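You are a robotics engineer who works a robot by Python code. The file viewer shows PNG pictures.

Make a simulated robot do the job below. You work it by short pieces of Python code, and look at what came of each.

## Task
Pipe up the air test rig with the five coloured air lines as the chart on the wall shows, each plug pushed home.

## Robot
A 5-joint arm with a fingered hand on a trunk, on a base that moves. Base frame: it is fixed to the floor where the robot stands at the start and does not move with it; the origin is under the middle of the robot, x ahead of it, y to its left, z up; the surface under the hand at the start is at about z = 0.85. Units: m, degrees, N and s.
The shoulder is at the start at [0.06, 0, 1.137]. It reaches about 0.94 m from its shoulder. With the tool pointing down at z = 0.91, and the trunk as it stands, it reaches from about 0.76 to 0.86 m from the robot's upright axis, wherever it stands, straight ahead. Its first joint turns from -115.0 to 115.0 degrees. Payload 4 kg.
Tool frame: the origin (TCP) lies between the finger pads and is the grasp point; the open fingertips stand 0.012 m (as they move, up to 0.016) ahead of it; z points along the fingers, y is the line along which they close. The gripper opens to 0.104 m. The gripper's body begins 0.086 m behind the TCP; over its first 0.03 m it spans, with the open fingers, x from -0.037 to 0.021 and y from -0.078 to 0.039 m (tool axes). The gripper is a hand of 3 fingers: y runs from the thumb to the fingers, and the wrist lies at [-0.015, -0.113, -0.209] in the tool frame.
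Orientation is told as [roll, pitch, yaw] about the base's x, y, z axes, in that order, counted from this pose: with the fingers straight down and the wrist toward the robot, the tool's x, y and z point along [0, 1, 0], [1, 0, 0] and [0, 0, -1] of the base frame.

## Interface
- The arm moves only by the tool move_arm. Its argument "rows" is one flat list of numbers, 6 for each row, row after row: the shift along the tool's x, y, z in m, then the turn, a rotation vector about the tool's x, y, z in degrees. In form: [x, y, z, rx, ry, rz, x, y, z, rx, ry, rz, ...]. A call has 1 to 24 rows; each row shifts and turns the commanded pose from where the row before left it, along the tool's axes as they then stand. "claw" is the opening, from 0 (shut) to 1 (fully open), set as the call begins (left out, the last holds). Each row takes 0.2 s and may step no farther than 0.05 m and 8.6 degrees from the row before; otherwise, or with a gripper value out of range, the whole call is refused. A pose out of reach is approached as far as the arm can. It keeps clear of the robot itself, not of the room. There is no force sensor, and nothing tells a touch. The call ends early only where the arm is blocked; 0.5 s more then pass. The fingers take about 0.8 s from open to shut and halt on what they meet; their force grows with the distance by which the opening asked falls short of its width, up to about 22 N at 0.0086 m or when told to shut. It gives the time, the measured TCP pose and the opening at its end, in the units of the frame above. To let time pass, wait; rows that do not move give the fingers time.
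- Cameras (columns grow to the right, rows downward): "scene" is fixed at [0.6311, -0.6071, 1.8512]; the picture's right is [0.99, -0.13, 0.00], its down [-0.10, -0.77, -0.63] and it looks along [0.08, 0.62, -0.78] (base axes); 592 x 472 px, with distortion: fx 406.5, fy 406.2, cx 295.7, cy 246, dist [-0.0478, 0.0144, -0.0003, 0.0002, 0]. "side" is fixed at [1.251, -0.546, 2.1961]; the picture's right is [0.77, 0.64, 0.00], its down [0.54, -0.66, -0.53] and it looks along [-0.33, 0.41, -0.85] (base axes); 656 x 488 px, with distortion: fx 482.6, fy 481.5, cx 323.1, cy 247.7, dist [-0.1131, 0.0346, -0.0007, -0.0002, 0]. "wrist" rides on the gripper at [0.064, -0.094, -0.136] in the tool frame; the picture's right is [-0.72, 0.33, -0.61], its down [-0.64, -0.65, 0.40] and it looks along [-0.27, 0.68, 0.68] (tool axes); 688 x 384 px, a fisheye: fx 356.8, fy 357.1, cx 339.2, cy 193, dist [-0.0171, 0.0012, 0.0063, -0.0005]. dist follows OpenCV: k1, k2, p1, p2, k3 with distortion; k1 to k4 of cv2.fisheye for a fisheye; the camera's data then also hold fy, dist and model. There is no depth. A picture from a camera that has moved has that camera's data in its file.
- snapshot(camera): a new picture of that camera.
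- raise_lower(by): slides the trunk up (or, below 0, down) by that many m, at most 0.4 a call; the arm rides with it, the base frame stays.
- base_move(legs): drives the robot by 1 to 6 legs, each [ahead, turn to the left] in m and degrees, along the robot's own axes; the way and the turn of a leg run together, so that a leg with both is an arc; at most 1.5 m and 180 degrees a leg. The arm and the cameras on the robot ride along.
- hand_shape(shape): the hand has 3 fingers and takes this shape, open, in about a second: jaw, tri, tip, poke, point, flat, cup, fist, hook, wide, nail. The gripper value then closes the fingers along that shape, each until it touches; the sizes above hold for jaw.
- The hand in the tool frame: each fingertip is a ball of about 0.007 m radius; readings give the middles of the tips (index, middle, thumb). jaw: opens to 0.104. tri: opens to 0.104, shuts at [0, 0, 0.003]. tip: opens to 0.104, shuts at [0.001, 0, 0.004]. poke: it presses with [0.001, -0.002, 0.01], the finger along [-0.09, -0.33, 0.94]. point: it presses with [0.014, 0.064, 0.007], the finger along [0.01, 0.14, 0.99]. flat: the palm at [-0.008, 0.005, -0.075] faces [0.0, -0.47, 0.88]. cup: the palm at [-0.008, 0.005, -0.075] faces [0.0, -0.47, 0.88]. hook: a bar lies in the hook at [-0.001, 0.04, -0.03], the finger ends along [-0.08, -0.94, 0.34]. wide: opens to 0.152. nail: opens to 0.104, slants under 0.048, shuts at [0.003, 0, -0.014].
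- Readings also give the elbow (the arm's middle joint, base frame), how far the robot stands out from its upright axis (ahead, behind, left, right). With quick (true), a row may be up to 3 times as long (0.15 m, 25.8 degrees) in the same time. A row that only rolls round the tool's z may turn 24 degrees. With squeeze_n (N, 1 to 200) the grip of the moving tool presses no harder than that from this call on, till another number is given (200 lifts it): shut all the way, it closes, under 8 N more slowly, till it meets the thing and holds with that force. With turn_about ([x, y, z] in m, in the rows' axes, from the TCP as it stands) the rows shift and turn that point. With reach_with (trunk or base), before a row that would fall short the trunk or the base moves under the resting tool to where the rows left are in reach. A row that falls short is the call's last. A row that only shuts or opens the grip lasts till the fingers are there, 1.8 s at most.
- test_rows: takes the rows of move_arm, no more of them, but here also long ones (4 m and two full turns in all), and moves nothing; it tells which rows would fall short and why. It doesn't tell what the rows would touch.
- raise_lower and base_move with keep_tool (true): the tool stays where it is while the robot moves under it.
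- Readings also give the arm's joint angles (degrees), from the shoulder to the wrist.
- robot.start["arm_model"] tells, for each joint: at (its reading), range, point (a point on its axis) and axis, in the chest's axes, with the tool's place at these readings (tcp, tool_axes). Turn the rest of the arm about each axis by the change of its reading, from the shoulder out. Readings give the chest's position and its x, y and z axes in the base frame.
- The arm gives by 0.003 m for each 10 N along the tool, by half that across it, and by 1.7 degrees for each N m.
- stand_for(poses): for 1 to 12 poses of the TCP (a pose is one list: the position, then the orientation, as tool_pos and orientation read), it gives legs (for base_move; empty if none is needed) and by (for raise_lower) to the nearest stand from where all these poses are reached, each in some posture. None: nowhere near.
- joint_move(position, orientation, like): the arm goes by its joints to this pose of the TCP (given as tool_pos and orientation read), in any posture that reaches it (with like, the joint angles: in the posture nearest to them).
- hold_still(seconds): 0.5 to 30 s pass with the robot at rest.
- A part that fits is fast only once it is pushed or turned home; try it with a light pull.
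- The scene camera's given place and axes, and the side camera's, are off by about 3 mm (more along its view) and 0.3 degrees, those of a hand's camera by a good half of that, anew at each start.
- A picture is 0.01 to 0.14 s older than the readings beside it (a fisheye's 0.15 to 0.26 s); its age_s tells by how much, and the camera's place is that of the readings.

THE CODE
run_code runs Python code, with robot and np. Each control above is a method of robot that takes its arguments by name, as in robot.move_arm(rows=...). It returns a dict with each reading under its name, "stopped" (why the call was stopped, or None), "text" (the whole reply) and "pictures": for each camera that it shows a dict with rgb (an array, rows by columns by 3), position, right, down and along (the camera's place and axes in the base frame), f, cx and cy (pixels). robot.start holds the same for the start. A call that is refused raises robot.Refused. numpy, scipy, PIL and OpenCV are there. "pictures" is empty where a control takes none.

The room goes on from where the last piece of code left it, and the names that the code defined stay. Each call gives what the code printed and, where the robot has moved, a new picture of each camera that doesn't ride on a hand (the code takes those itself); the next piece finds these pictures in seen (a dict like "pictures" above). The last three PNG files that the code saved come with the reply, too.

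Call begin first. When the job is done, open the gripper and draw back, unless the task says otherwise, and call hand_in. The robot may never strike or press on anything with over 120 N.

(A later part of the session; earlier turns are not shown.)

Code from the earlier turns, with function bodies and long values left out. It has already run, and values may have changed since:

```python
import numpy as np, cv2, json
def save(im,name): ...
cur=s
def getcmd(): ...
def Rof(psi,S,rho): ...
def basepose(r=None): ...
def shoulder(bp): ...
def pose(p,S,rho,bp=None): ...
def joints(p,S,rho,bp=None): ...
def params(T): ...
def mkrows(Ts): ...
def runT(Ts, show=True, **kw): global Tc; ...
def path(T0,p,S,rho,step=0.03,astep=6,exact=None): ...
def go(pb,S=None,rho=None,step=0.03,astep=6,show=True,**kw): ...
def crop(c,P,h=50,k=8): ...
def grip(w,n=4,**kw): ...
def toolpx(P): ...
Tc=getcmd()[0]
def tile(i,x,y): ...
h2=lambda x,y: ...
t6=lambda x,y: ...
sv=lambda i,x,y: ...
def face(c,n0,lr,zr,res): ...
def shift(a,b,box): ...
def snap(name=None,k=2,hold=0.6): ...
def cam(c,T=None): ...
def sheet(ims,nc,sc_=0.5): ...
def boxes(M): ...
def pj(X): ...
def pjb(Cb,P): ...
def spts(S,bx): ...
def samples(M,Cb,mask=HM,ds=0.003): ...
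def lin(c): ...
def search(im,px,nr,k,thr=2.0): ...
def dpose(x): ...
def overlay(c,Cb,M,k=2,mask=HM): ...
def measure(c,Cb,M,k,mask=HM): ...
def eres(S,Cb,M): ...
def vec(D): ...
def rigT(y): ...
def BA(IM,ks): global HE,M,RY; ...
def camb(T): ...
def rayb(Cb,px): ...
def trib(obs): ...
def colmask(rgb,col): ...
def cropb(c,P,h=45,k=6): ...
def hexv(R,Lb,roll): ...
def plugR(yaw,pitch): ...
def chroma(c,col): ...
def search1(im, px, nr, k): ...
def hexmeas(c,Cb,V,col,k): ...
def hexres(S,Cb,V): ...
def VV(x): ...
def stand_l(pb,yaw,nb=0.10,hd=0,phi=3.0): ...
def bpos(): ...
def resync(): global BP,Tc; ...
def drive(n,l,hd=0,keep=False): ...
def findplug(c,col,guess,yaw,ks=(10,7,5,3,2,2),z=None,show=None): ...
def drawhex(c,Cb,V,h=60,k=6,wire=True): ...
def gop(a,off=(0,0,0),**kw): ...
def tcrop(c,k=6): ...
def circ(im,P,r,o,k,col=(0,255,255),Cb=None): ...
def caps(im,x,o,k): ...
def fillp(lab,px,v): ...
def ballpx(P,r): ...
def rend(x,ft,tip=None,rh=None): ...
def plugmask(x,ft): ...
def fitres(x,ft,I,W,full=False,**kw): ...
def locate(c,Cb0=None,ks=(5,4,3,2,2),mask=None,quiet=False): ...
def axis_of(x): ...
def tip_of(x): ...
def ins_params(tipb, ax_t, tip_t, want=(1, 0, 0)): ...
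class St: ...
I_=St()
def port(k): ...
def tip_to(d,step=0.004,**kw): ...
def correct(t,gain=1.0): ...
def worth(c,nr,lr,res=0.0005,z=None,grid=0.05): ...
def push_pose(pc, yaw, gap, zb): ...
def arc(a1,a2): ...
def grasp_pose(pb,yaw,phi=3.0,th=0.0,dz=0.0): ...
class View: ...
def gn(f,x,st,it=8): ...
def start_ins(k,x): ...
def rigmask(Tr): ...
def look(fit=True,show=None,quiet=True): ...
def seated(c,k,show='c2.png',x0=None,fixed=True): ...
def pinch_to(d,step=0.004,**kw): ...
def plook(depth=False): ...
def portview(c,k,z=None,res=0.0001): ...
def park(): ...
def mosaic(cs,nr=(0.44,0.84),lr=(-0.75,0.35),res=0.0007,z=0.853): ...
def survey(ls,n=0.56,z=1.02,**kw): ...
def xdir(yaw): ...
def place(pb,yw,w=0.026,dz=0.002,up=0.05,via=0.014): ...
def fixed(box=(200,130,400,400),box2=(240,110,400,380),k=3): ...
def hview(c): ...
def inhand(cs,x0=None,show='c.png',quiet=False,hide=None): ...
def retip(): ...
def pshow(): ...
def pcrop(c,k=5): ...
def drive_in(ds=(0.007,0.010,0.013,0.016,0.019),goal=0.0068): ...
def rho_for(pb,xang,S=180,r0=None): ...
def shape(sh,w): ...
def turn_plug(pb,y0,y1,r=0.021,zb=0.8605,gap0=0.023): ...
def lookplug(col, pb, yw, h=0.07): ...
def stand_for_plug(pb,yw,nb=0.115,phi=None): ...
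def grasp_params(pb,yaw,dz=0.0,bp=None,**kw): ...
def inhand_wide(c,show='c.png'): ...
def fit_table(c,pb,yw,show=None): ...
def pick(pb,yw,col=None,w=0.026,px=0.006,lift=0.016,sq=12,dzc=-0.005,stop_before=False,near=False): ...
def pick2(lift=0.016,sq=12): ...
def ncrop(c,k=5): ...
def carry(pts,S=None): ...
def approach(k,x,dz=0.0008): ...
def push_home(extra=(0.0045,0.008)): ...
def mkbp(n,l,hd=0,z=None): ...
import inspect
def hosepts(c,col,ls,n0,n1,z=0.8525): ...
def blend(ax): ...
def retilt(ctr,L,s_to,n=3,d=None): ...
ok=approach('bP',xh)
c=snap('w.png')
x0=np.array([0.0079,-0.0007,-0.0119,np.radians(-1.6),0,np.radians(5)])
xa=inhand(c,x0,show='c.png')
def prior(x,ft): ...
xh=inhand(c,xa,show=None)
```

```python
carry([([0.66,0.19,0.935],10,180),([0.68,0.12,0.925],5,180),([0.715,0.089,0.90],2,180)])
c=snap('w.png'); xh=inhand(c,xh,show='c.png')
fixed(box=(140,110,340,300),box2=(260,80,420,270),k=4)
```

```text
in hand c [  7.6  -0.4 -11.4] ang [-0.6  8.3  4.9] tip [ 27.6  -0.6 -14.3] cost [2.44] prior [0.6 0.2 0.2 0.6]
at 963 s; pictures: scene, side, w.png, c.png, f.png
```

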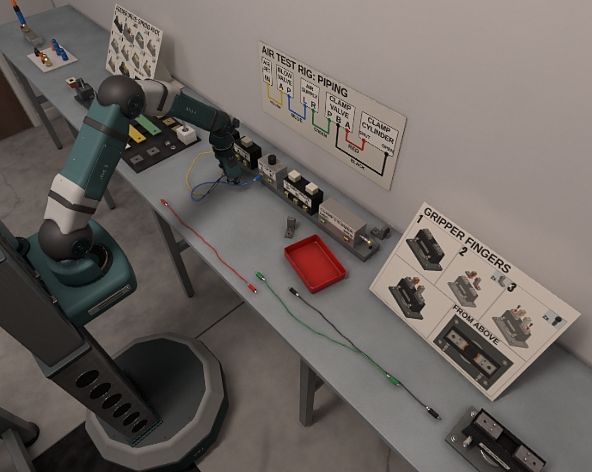

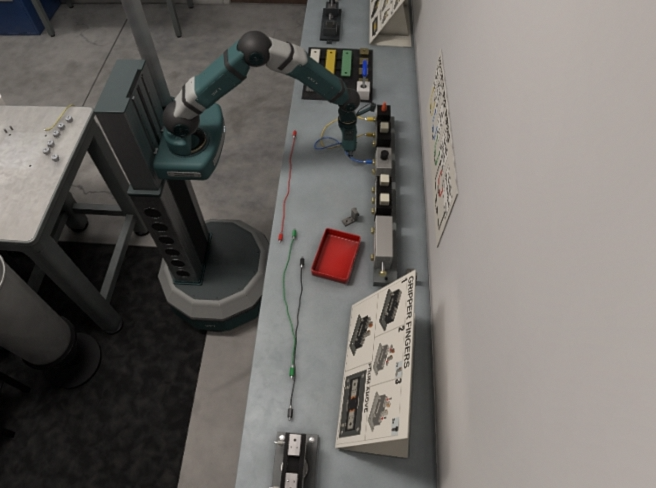

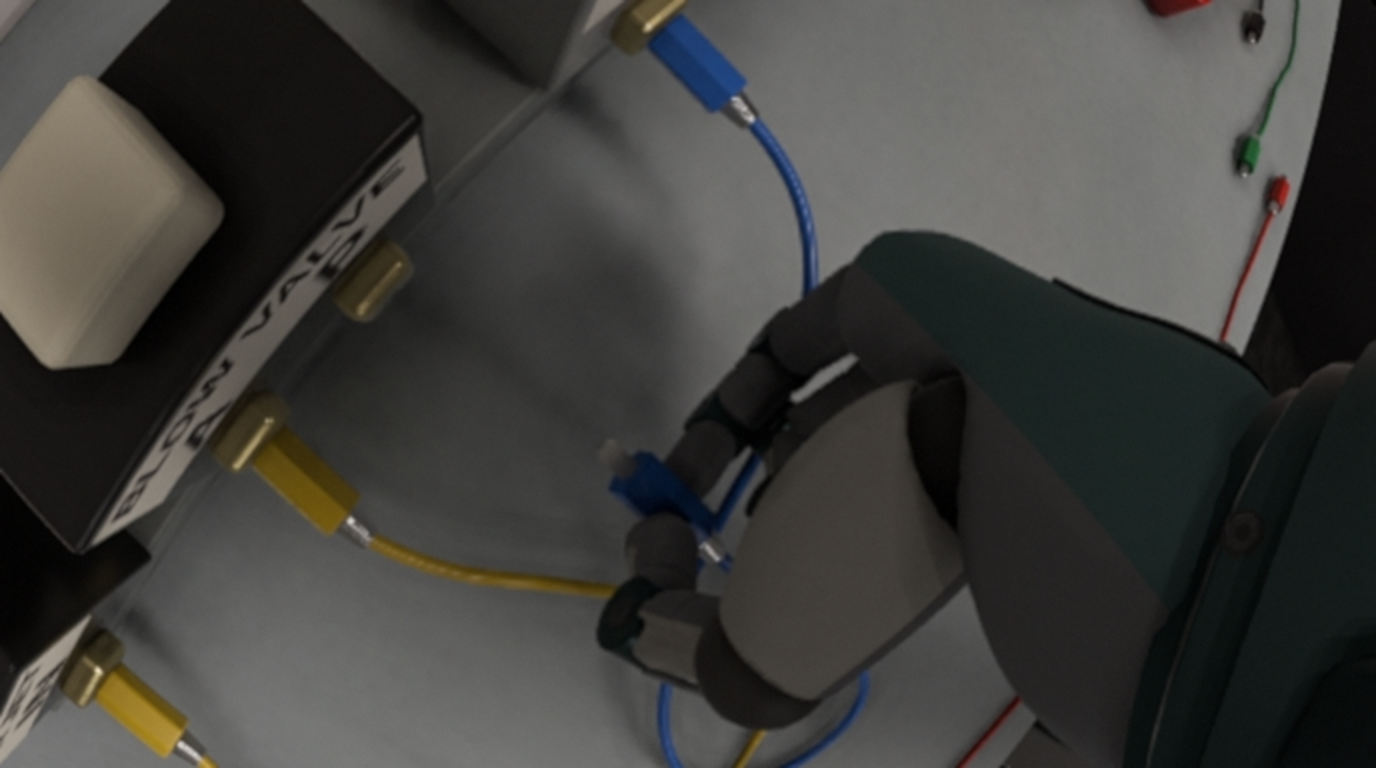

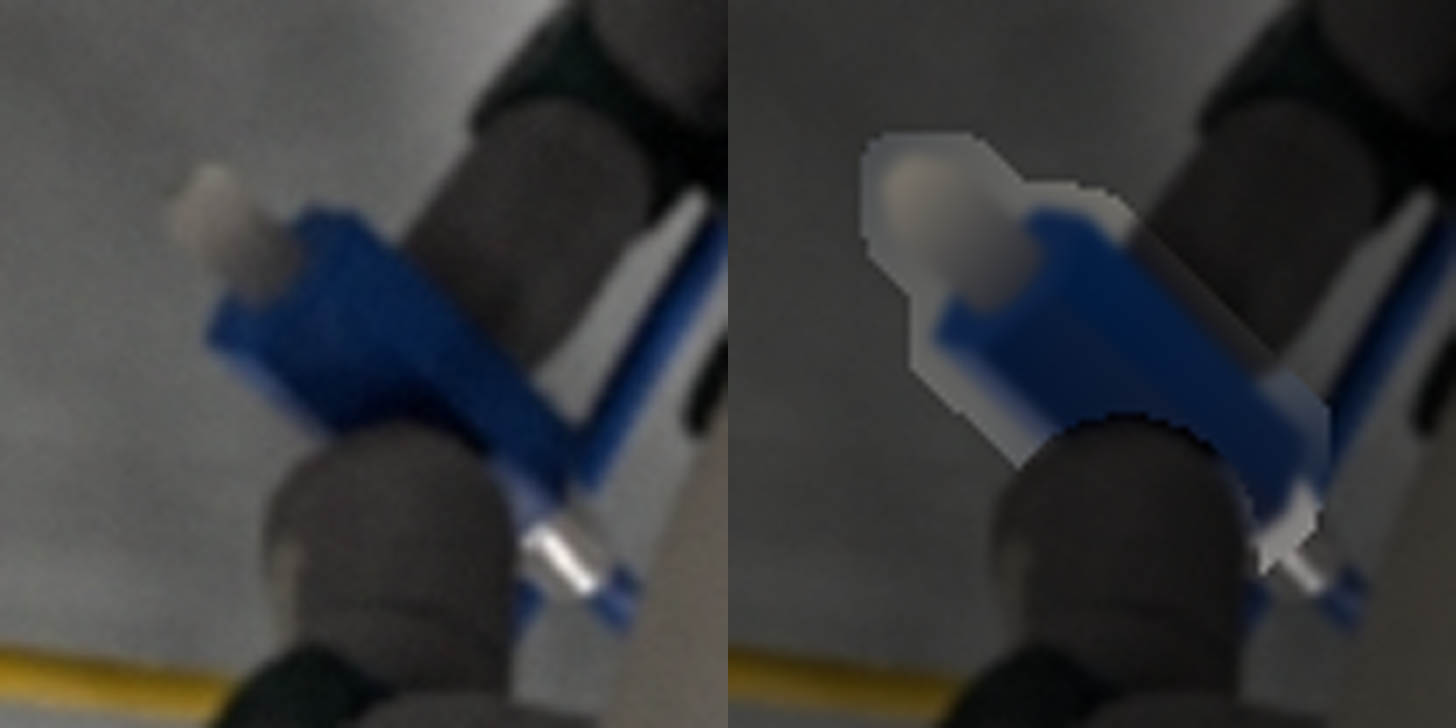

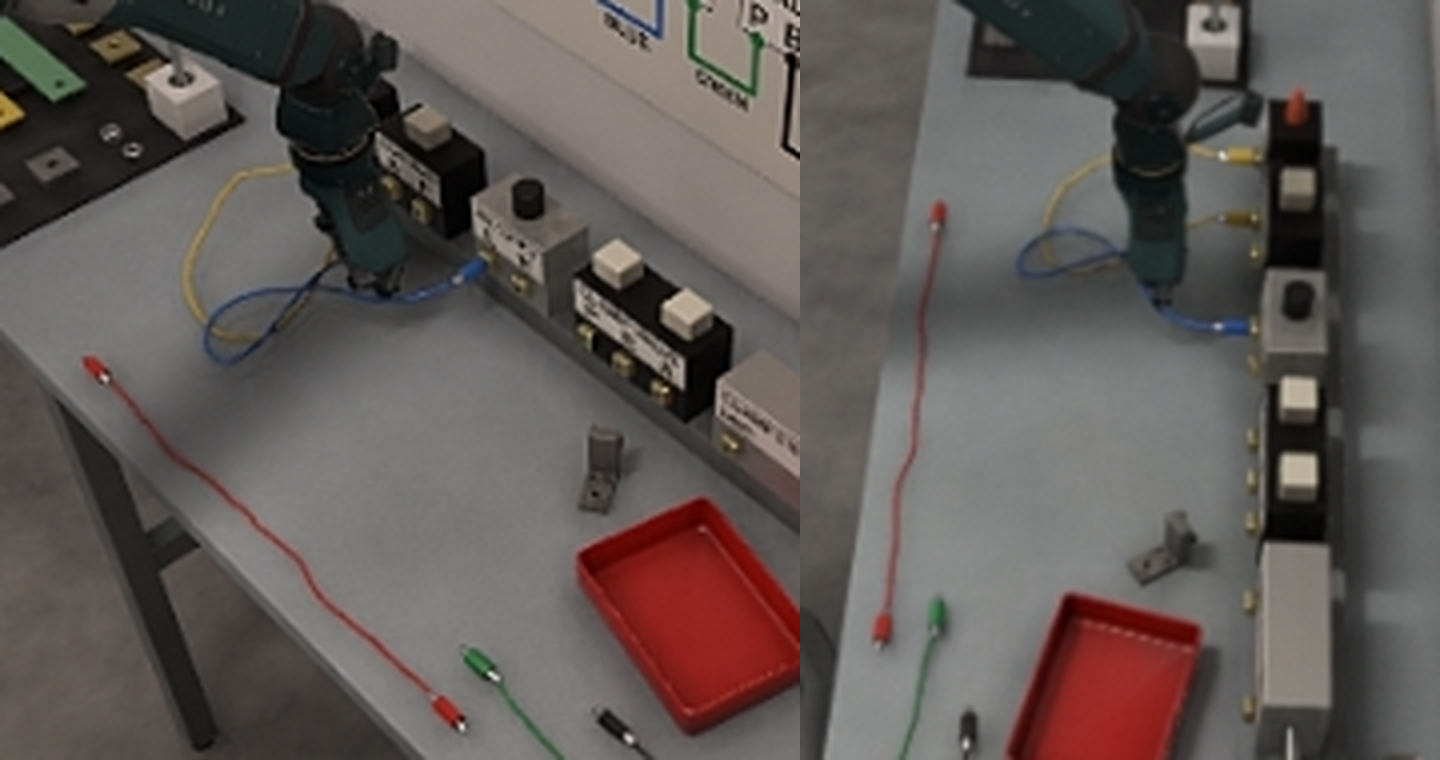

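```python
def look2(show=None):
    c=snap(); Tr=locate(c,quiet=True)
    I_.x=inhand(c,I_.x,show=show,quiet=True,hide=rigmask(Tr)); R=Tr[:3,:3]; o=Tr[:3,3]-port(I_.k)
    I_.t=R@tip_of(I_.x)+o; I_.tr=R@I_.tip+o; I_.c=R@I_.x[:3]+o; I_.wax=R@axis_of(I_.x); I_.pics.append(c)
    print('cmd %.1f'%(I_.d*1e3),'rigid',(I_.tr*1e3).round(1),'tip',(I_.t*1e3).round(1),'ctr',(I_.c*1e3).round(1),'yaw,pitch',np.degrees(np.arcsin(I_.wax[1:])).round(1),'hand',(I_.x[:3]*1e3).round(1),np.degrees(I_.x[3:5]).round(1),'open',cur['opening'])
    return I_.tr
def approach2(k,x,dz=0.0005):
    start_ins(k,x); I_.ax=blend(I_.ax); I_.dz=dz; I_.off[2]=dz
    a=ins_params(port(k)+[0.016,0,0],I_.ax,I_.tip); print('end joints',joints(*a),a[1:])
    tip_to(-0.037,0.008); tip_to(-0.026); t=look2(); correct(t)
    tip_to(-0.015); t=look2(show='c2.png'); correct(t,0.7)
    if np.linalg.norm(I_.t-I_.tr)>0.003: print('fit differs'); return False
    I_.tip=(I_.tip+tip_of(I_.x))/2
    for i in range(4):
        tip_to(-0.0065); t=look2()
        if abs(t[1])<0.0009 and abs(t[2]-I_.dz)<0.001: correct(t*[0,1,1]+[I_.d,0,0],0.6); return True
        correct(t,0.6); tip_to(-0.017)
    return False
ok=approach2('bP',xh); print(ok)
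if ok:
    tip_to(0.001,0.003); look2(); tip_to(0.004,0.002); look2()
pshow()
```

```text
end joints (array([-10.7311,  58.4876,  63.5469,  61.5016,  97.4071]), np.float64(0.6291263010569775)) (np.float64(183.53612116297026), np.float64(97.40710947840768))
cmd -26.0 rigid [-28.7  -0.4   0.8] tip [-28.6  -0.1   0.9] ctr [-48.8  -0.5  -0.4] yaw,pitch [1.1 3.7] hand [  7.7  -0.4 -11.5] [-1.7  7.8] open 0.0081
cmd -15.0 rigid [-12.9   0.7   1.8] tip [-12.8   1.    1.9] ctr [-33.    0.6   0.7] yaw,pitch [1.  3.4] hand [  7.7  -0.4 -11.5] [-1.7  7.8] open 0.0081
cmd -6.5 rigid [-6.5 -0.3  1.2] tip [-6.5 -0.1  1.3] ctr [-26.6  -0.5   0.1] yaw,pitch [1.  3.5] hand [  7.7  -0.4 -11.5] [-1.7  7.8] open 0.0081
True
cmd 1.0 rigid [0.6 0.9 1. ] tip [ 0.4 -0.2  1.4] ctr [-19.8   0.2   0.1] yaw,pitch [-1.   3.6] hand [  7.3  -0.1 -12. ] [-0.2  9.1] open 0.0075
cmd 4.0 rigid [3.1 0.7 0.3] tip [ 2.4 -0.8  0.9] ctr [-17.7  -0.5  -0.8] yaw,pitch [-0.7  4.7] hand [  6.8   0.4 -12.1] [-1.   9.8] open 0.0082
at 972 s; pictures: scene, side, c2.png, c.png
```

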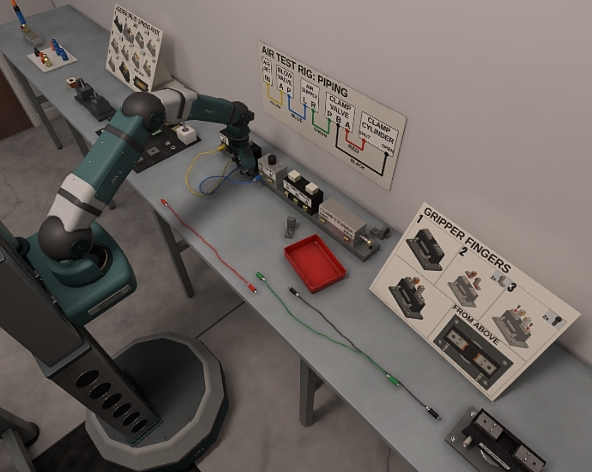

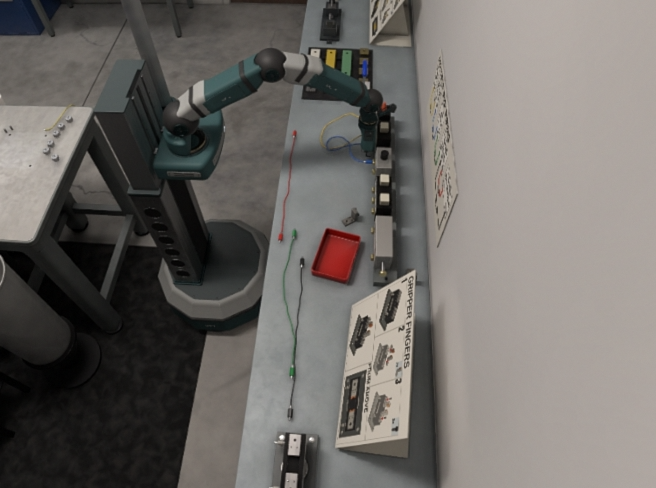

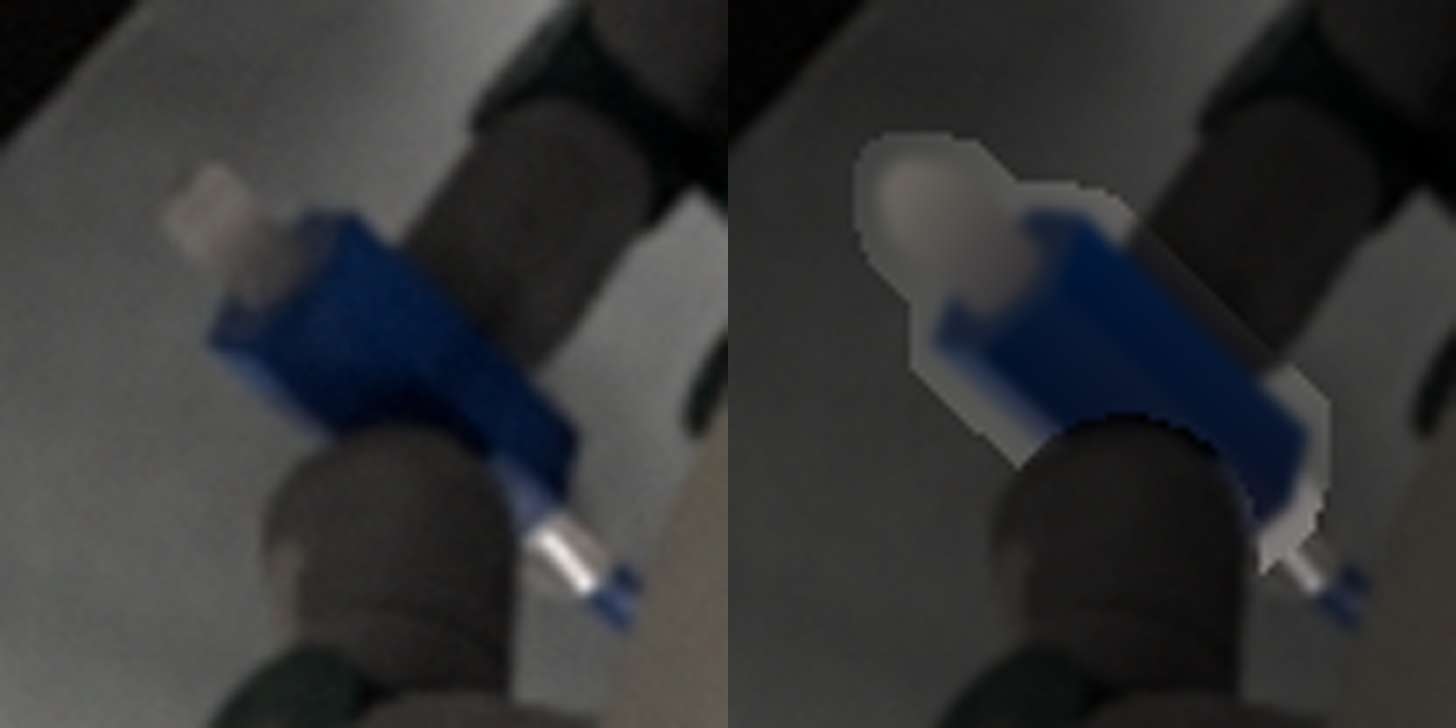

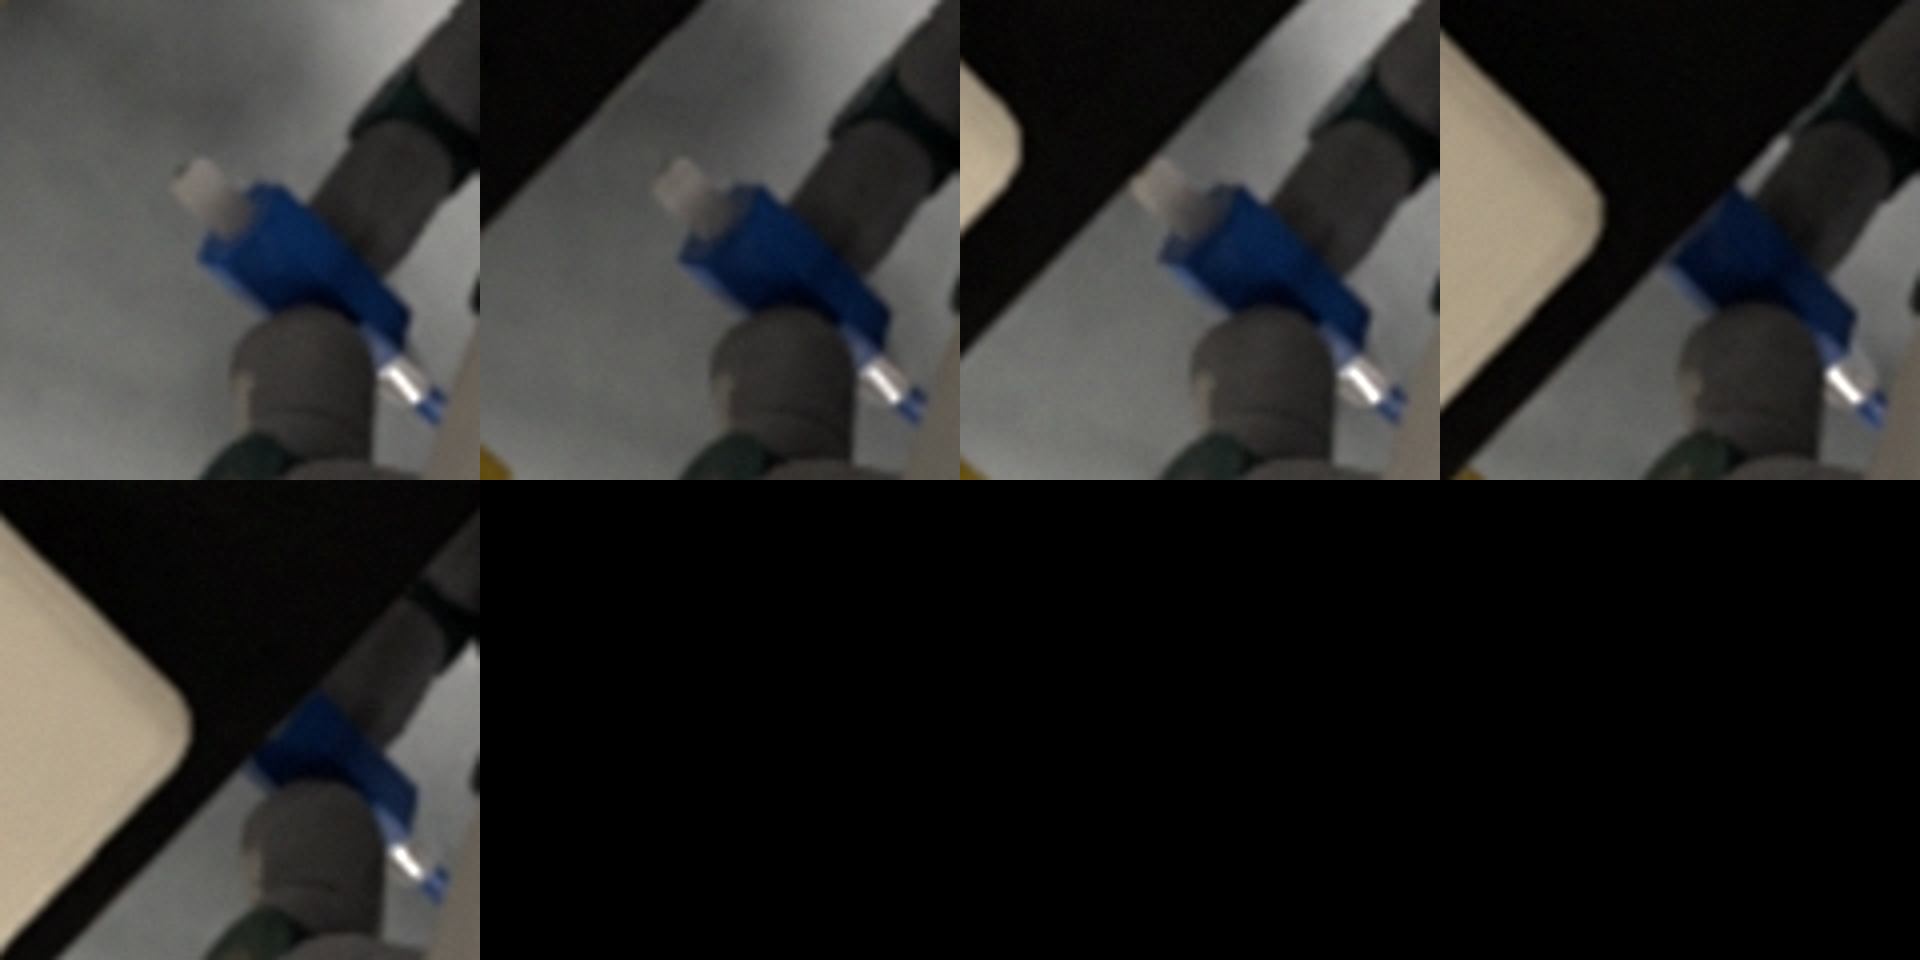

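```python
ctr=xh[:3]-axis_of(xh)*0.004; ctr=np.array([0.0036,-0.0003,-0.0109])
I_.off[2]+=0.0002
retilt(ctr,0.0242,0.05,n=3,d=0.0042)
look2('c2.png'); pshow(); print(params(Tc)[1:])
```

```text
cmd 4.2 rigid [2.8 0.2 0. ] tip [ 2.4 -0.1  1.3] ctr [-17.8  -0.4   0.2] yaw,pitch [0.9 3.2] hand [  7.1   0.7 -11.3] [1.9 2.5] open 0.0076
(np.float64(177.06648892500502), np.float64(97.63073594437593))
at 974 s; pictures: scene, side, c2.png, c.png
```

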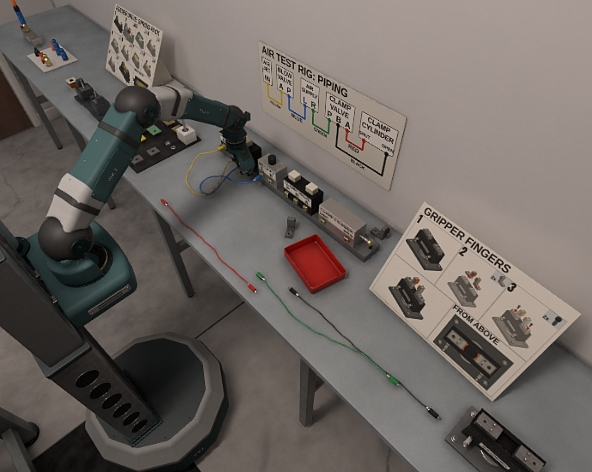

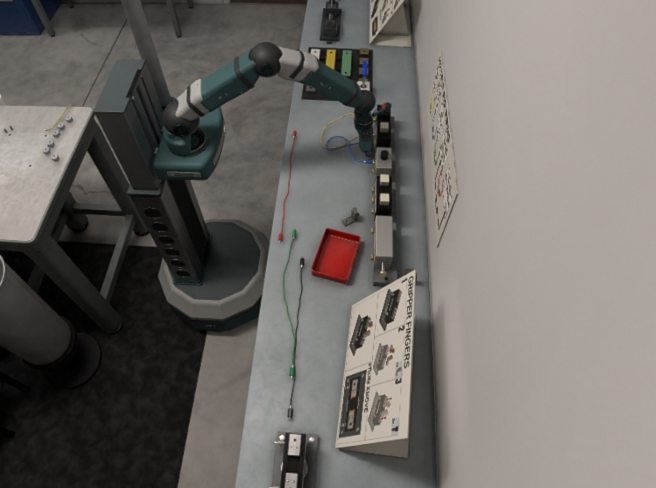

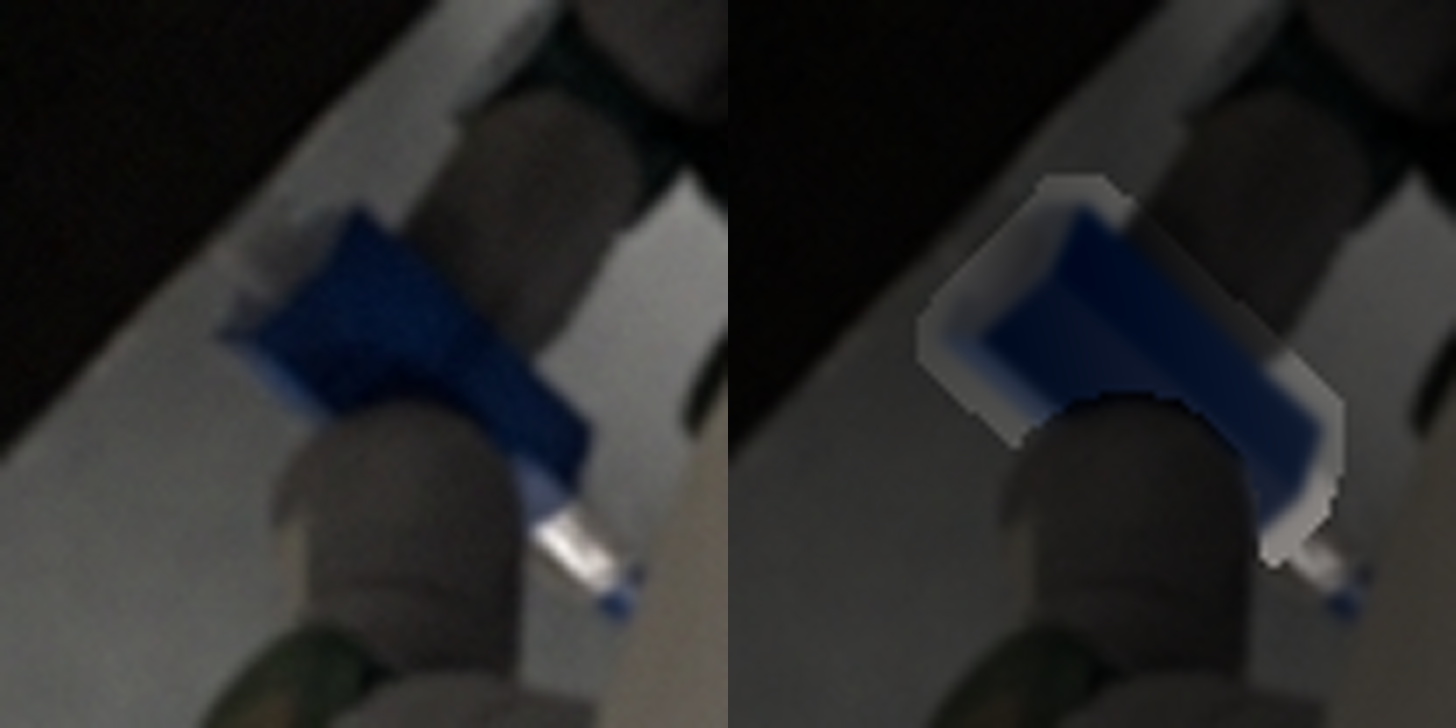

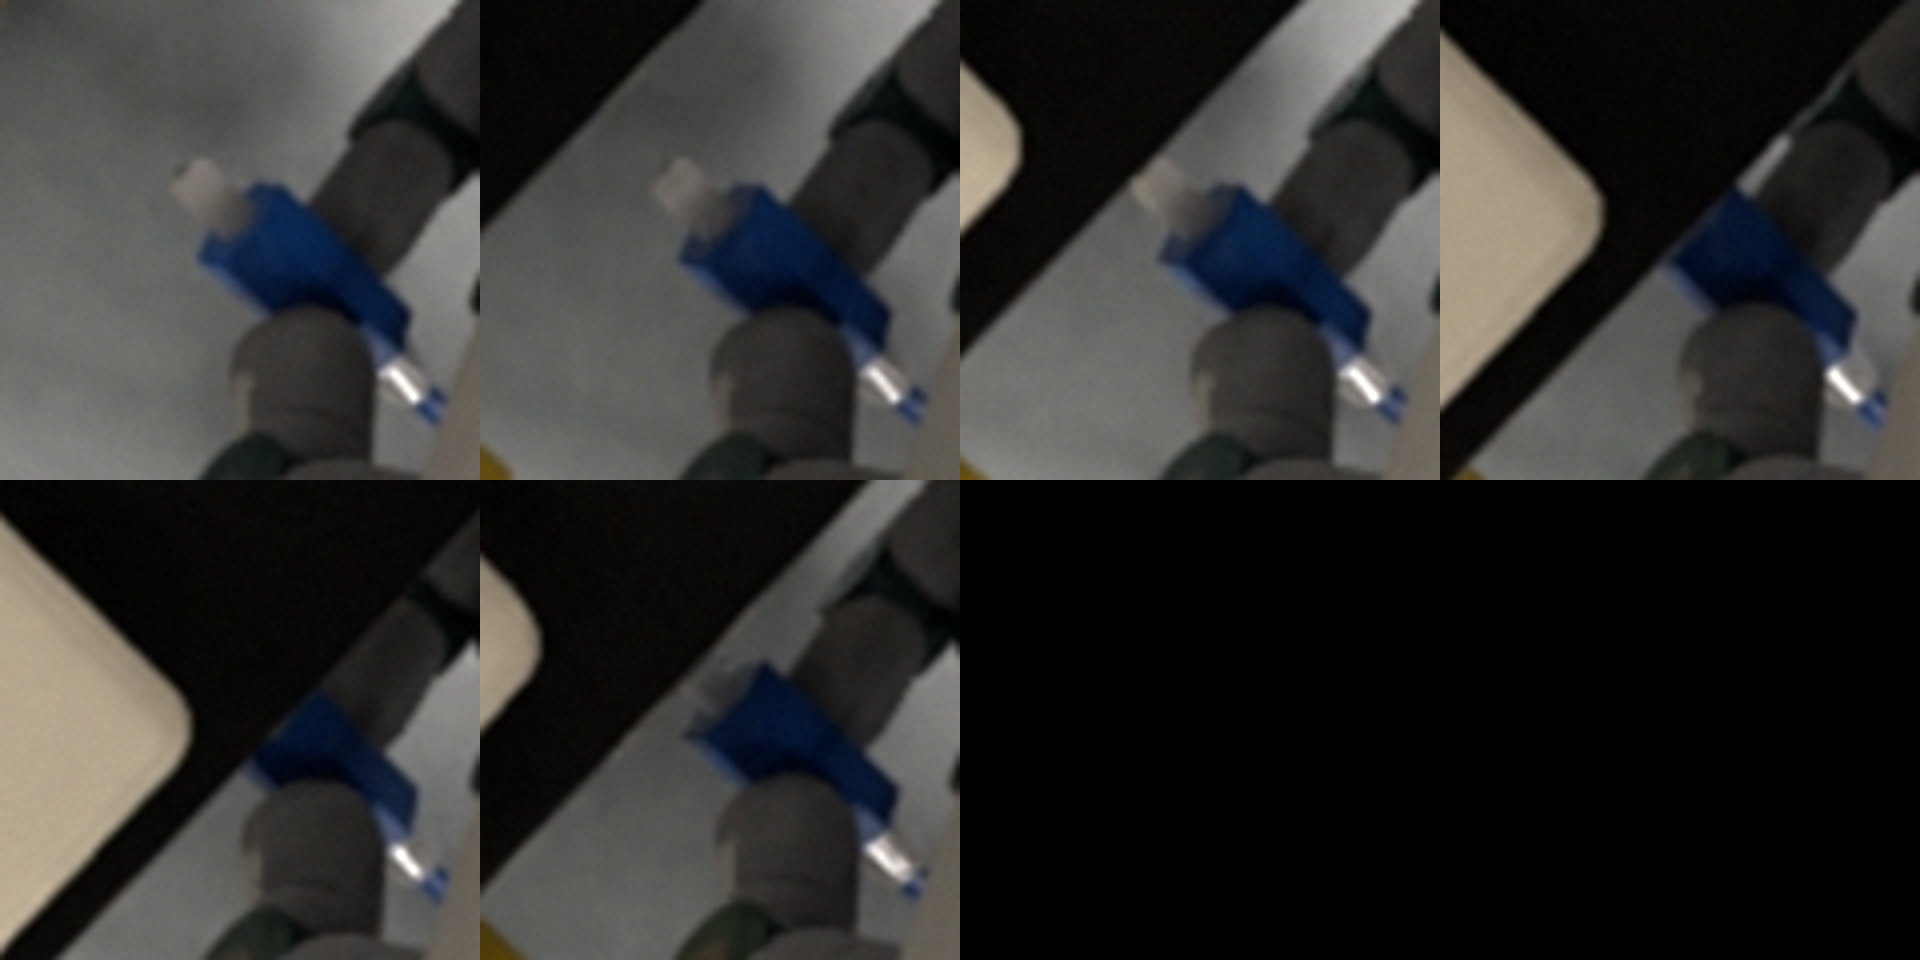

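```python
def drive_in2(ds=(0.007,0.0095,0.012,0.0145,0.017),goal=0.006,sq=22):
    for i,d in enumerate(ds):
        I_.off[1:]+=np.clip(I_.wax[1:]*0.021*0.7,-0.0012,0.0012)
        tip_to(d,0.002,**(dict(claw=0.0,squeeze_n=sq) if i==0 else {})); look2()
        if I_.t[0]>goal or I_.x[0]<0.0005 or np.degrees(np.arccos(I_.wax[0]))>8: break
    return I_.t
drive_in2((0.007,0.0095,0.012,0.0145)); pshow()
```

```text
cmd 7.0 rigid [3.9 0.8 0.7] tip [2.9 0.  2.1] ctr [-17.3  -0.    1.3] yaw,pitch [0.2 2.5] hand [  6.6   0.6 -11.9] [2.9 2.4] open 0.0075
cmd 9.5 rigid [5.1 0.4 0.5] tip [ 3.8 -0.2  2.5] ctr [-16.4  -0.5   1.5] yaw,pitch [0.8 2.8] hand [  6.2   0.4 -12.2] [2.1 2.3] open 0.0075
cmd 12.0 rigid [ 8.8 -0.1  0.9] tip [ 6.9 -0.1  2.9] ctr [-13.2  -1.    1.6] yaw,pitch [2.6 3.8] hand [  5.7   0.5 -12. ] [0.2 1.9] open 0.0075
at 978 s; pictures: scene, side, c.png
```

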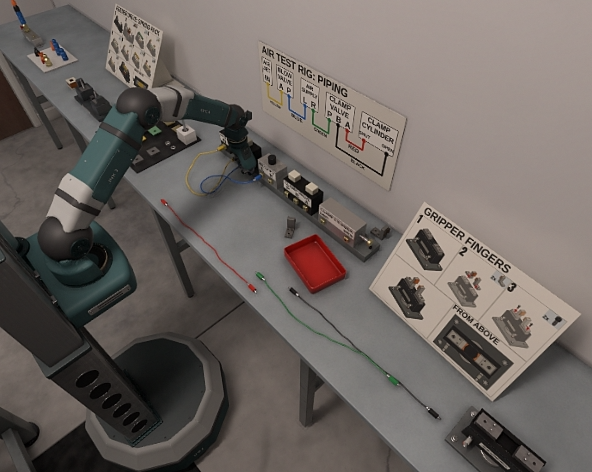

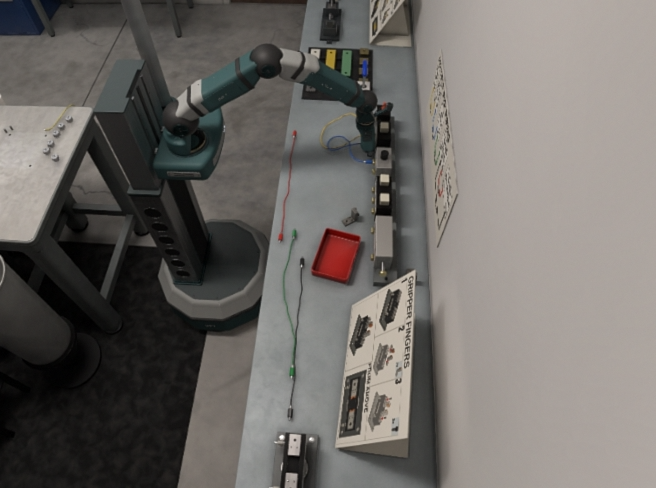

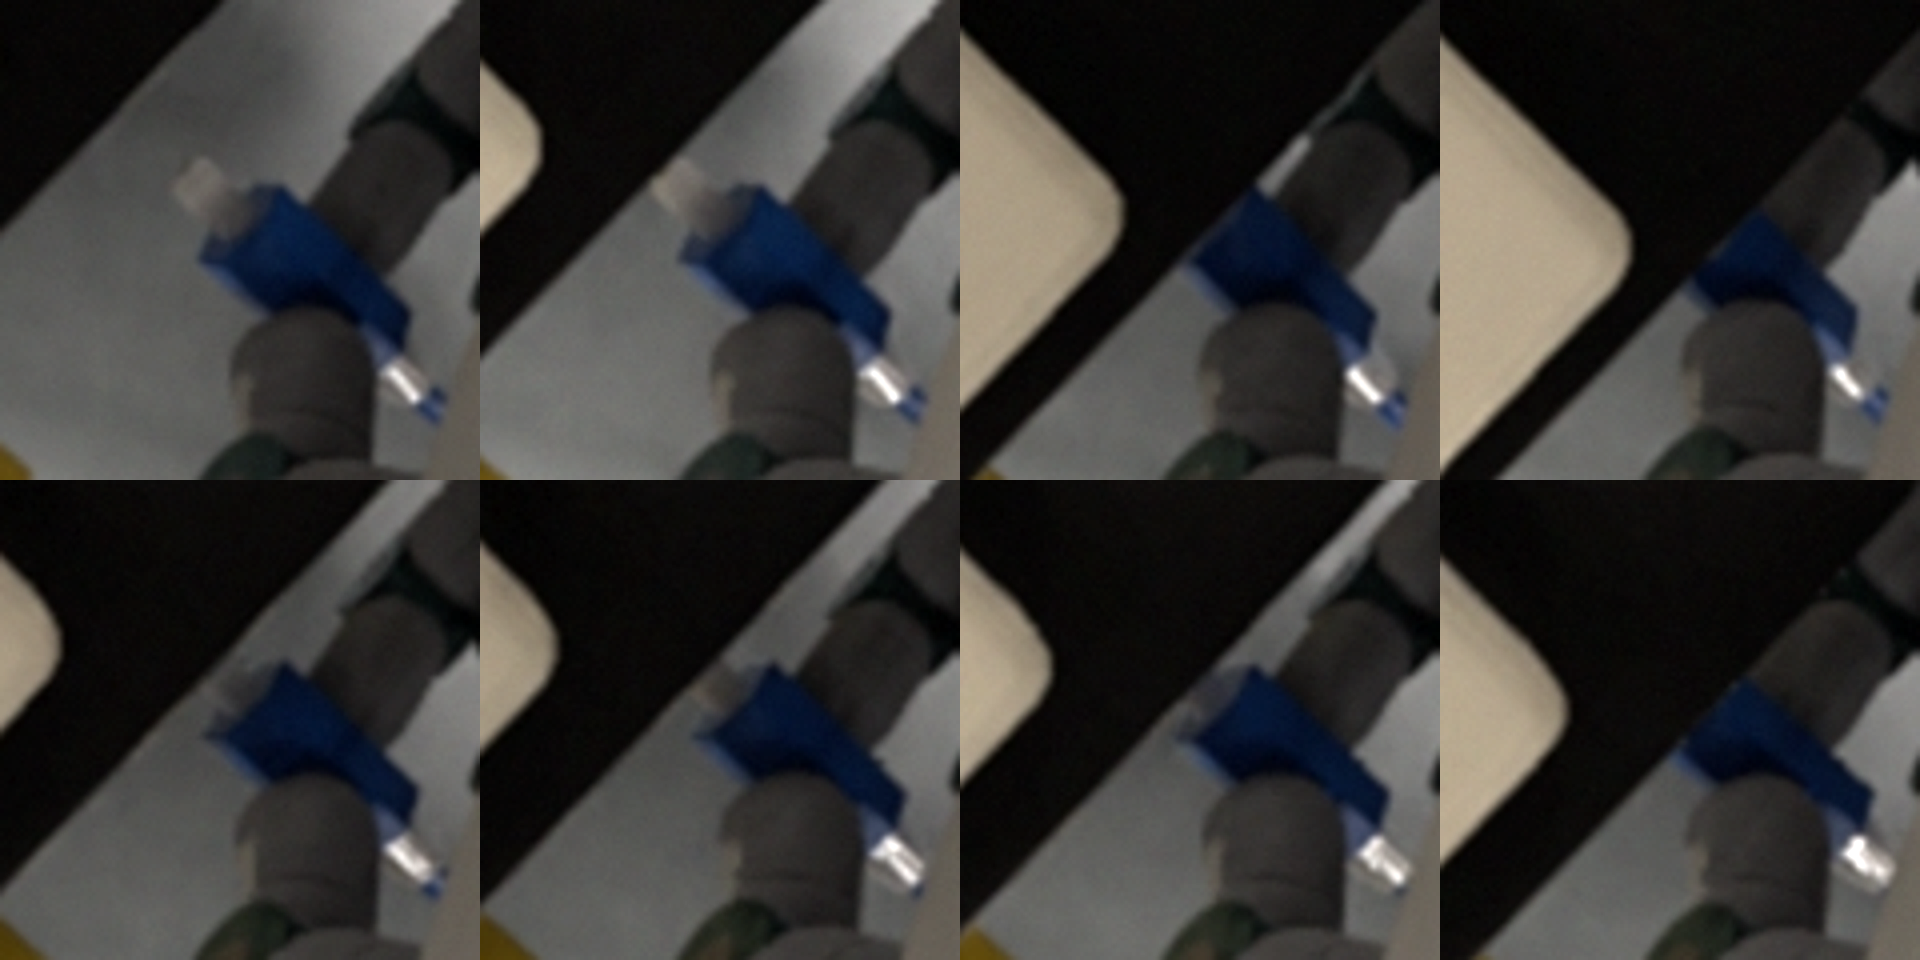

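```python
print(I_.off)
push_home()
```

```text
[0.0013 0.0006 0.0013]
open 0.0211 [[0.003, 0.018, -0.0141], [-0.0092, -0.0036, -0.0483], [0.0026, -0.0176, -0.0151]]
cmd -36.8 pinch-port [-37.4   1.6   3. ] open 0.0211 ft [  3.   18.  -14.1   2.6 -17.6 -15.1]
bP depth [6.1 0.  0. ] [ -0.4  -0.9 -15.6] [np.float64(6.2), np.float64(6.1), np.float64(6.1), np.float64(6.1)]
cmd -31.8 pinch-port [-32.3   0.7   0.6] open 0.0211 ft [  3.   18.  -14.1   2.6 -17.6 -15.1]
open 0.0018 [[0.0046, 0.0063, -0.014], [-0.0092, -0.0027, -0.0575], [0.0029, -0.0104, -0.016]]
cmd -27.3 pinch-port [-31.3   0.1   0.1] open 0.0018 ft [  4.6   6.3 -14.    1.6 -10.1 -15.9]
bP depth [6.1 0.1 0. ] [  1.3   0.1 -17. ] [np.float64(6.1), np.float64(6.1), np.float64(6.1), np.float64(6.1)]
cmd -23.8 pinch-port [-29.    0.3  -0.2] open 0.0013 ft [  4.6   6.3 -14.    1.4 -10.  -16.1]
bP depth [7.6 0.1 0. ] [  1.2  -0.1 -17.7] [np.float64(7.6), np.float64(7.6), np.float64(7.6), np.float64(7.6)]
open 0.0229 [[0.0019, 0.0191, -0.0144], [-0.0096, -0.0047, -0.0474], [0.0028, -0.0185, -0.0148]]
bP depth [ 7.7  0.  -0. ] [  0.4  -0.7 -16.5] [np.float64(7.6), np.float64(7.7), np.float64(7.7), np.float64(7.7)]
bP depth [7.5 0.1 0. ] [  0.3   0.2 -14.7] [np.float64(7.5), np.float64(7.5), np.float64(7.5), np.float64(7.5)]
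at 995 s; pictures: scene, side, c2.png, c.png
```

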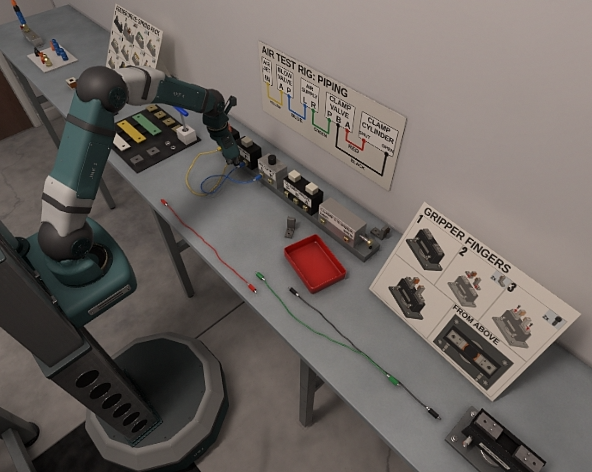

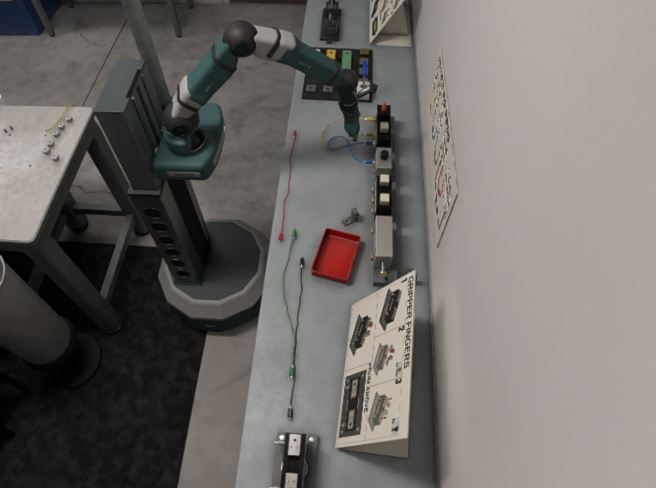

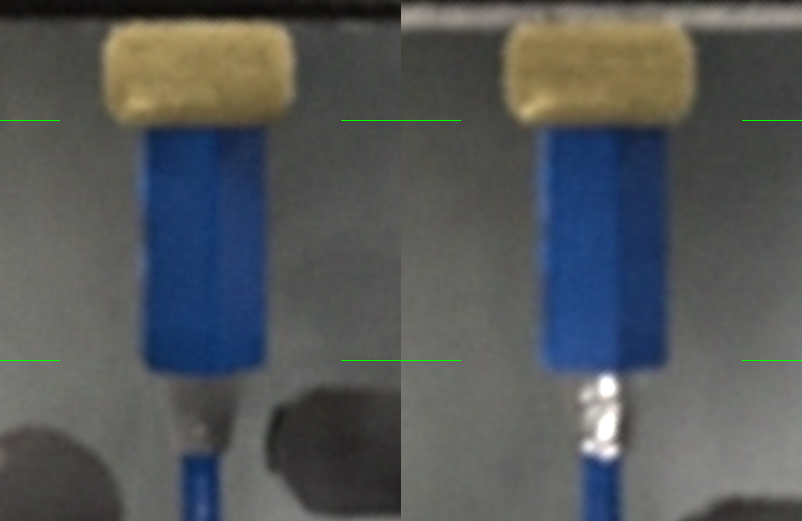

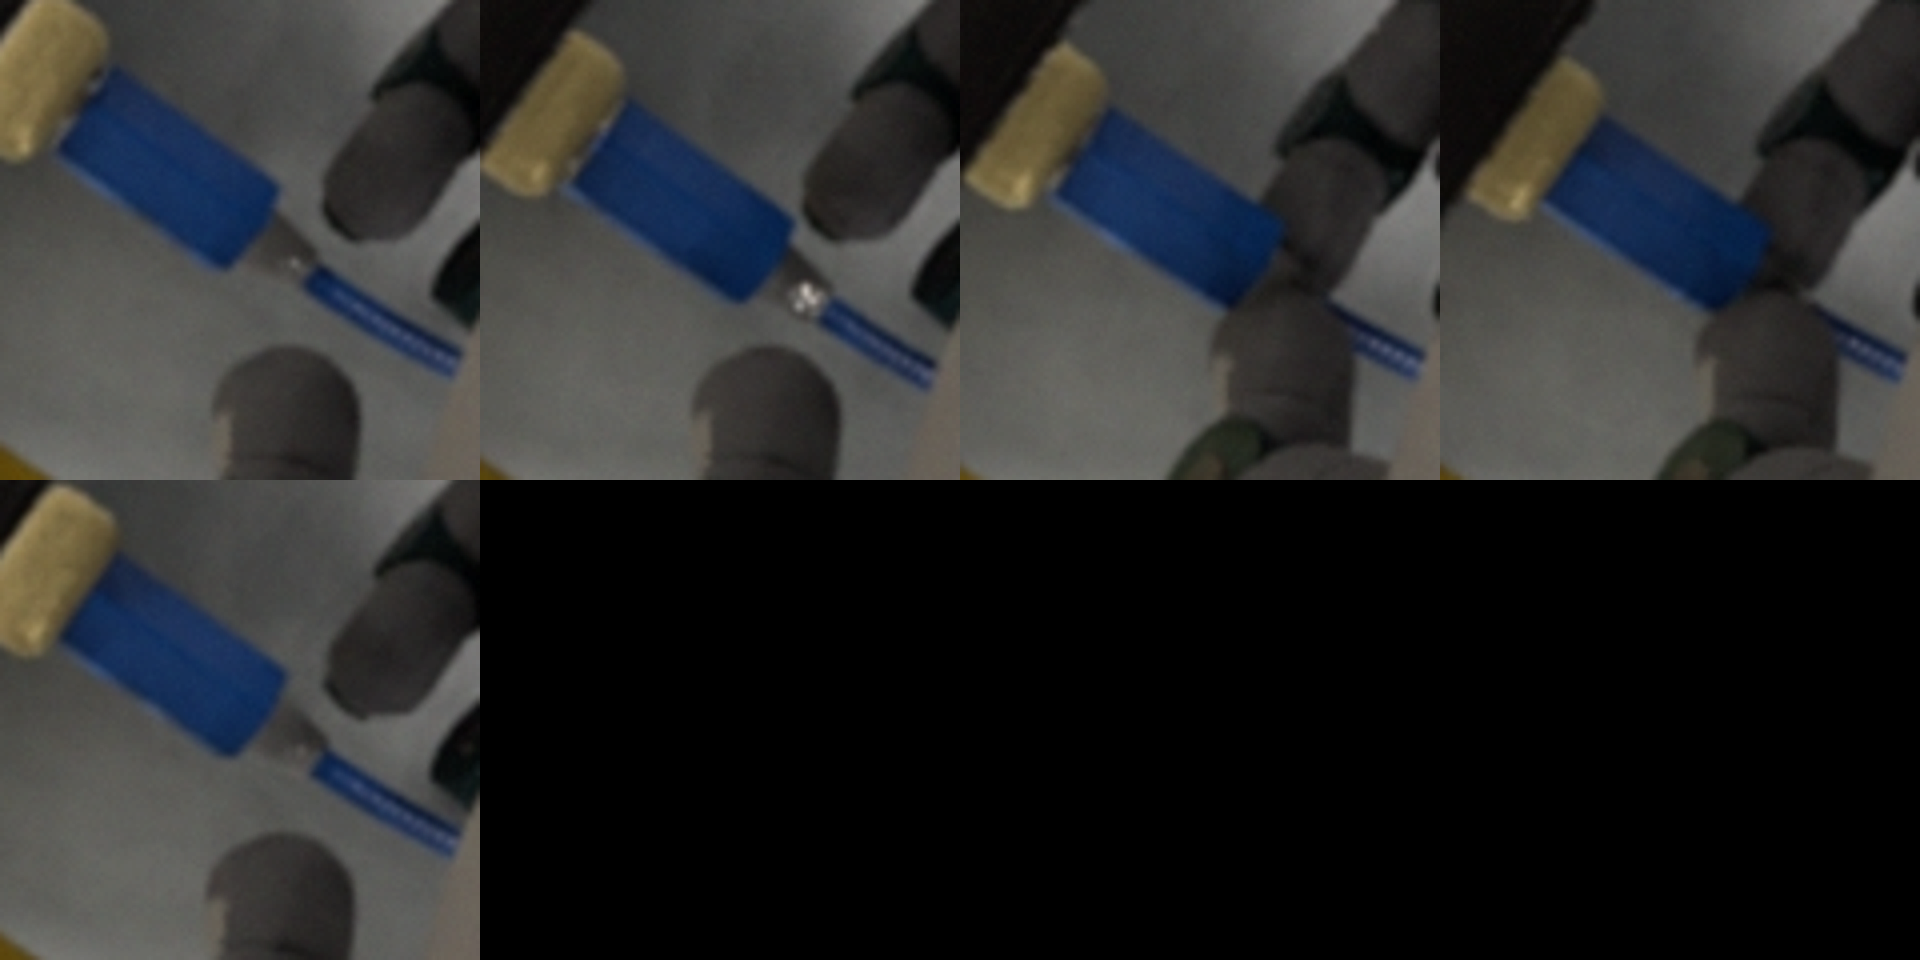

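```python
def inspect_ports(ks,n=0.752,z=0.945):
    ims=[]
    for k in ks:
        p=[n,port(k)[1],z]; go(p,174,rho_for(p,0,174,params(Tc)[2]),show=False); c=snap(); locate(c,quiet=True); seated(c,k,show=None); ims.append(portview(c,k)); print(c['Cb'][:3,3])
    save(np.hstack(ims),'c2.png')
inspect_ports(['IN','bA','bP','L'])
```

```text
IN depth [6.9 0.1 0. ] [ -0.6   0.  -20.8] [np.float64(6.9), np.float64(6.9), np.float64(6.8), np.float64(6.9)]
[0.8043 0.2033 1.1171]
bA depth [7.2 0.  0. ] [-1.1 -1.4 -2. ] [np.float64(7.1), np.float64(7.2), np.float64(7.2), np.float64(7.2)]
[0.8035 0.1229 1.1168]
bP depth [ 7.5 -0.   0. ] [  0.1  -0.1 -13.5] [np.float64(7.5), np.float64(7.6), np.float64(7.5), np.float64(7.6)]
[0.8009 0.0798 1.116 ]
L depth [7.5 0.1 0. ] [-0.4 -0.7 16. ] [np.float64(7.5), np.float64(7.5), np.float64(7.5), np.float64(7.5)]
[ 0.8009 -0.0077  1.1166]
at 1002 s; pictures: scene, side, c2.png
```

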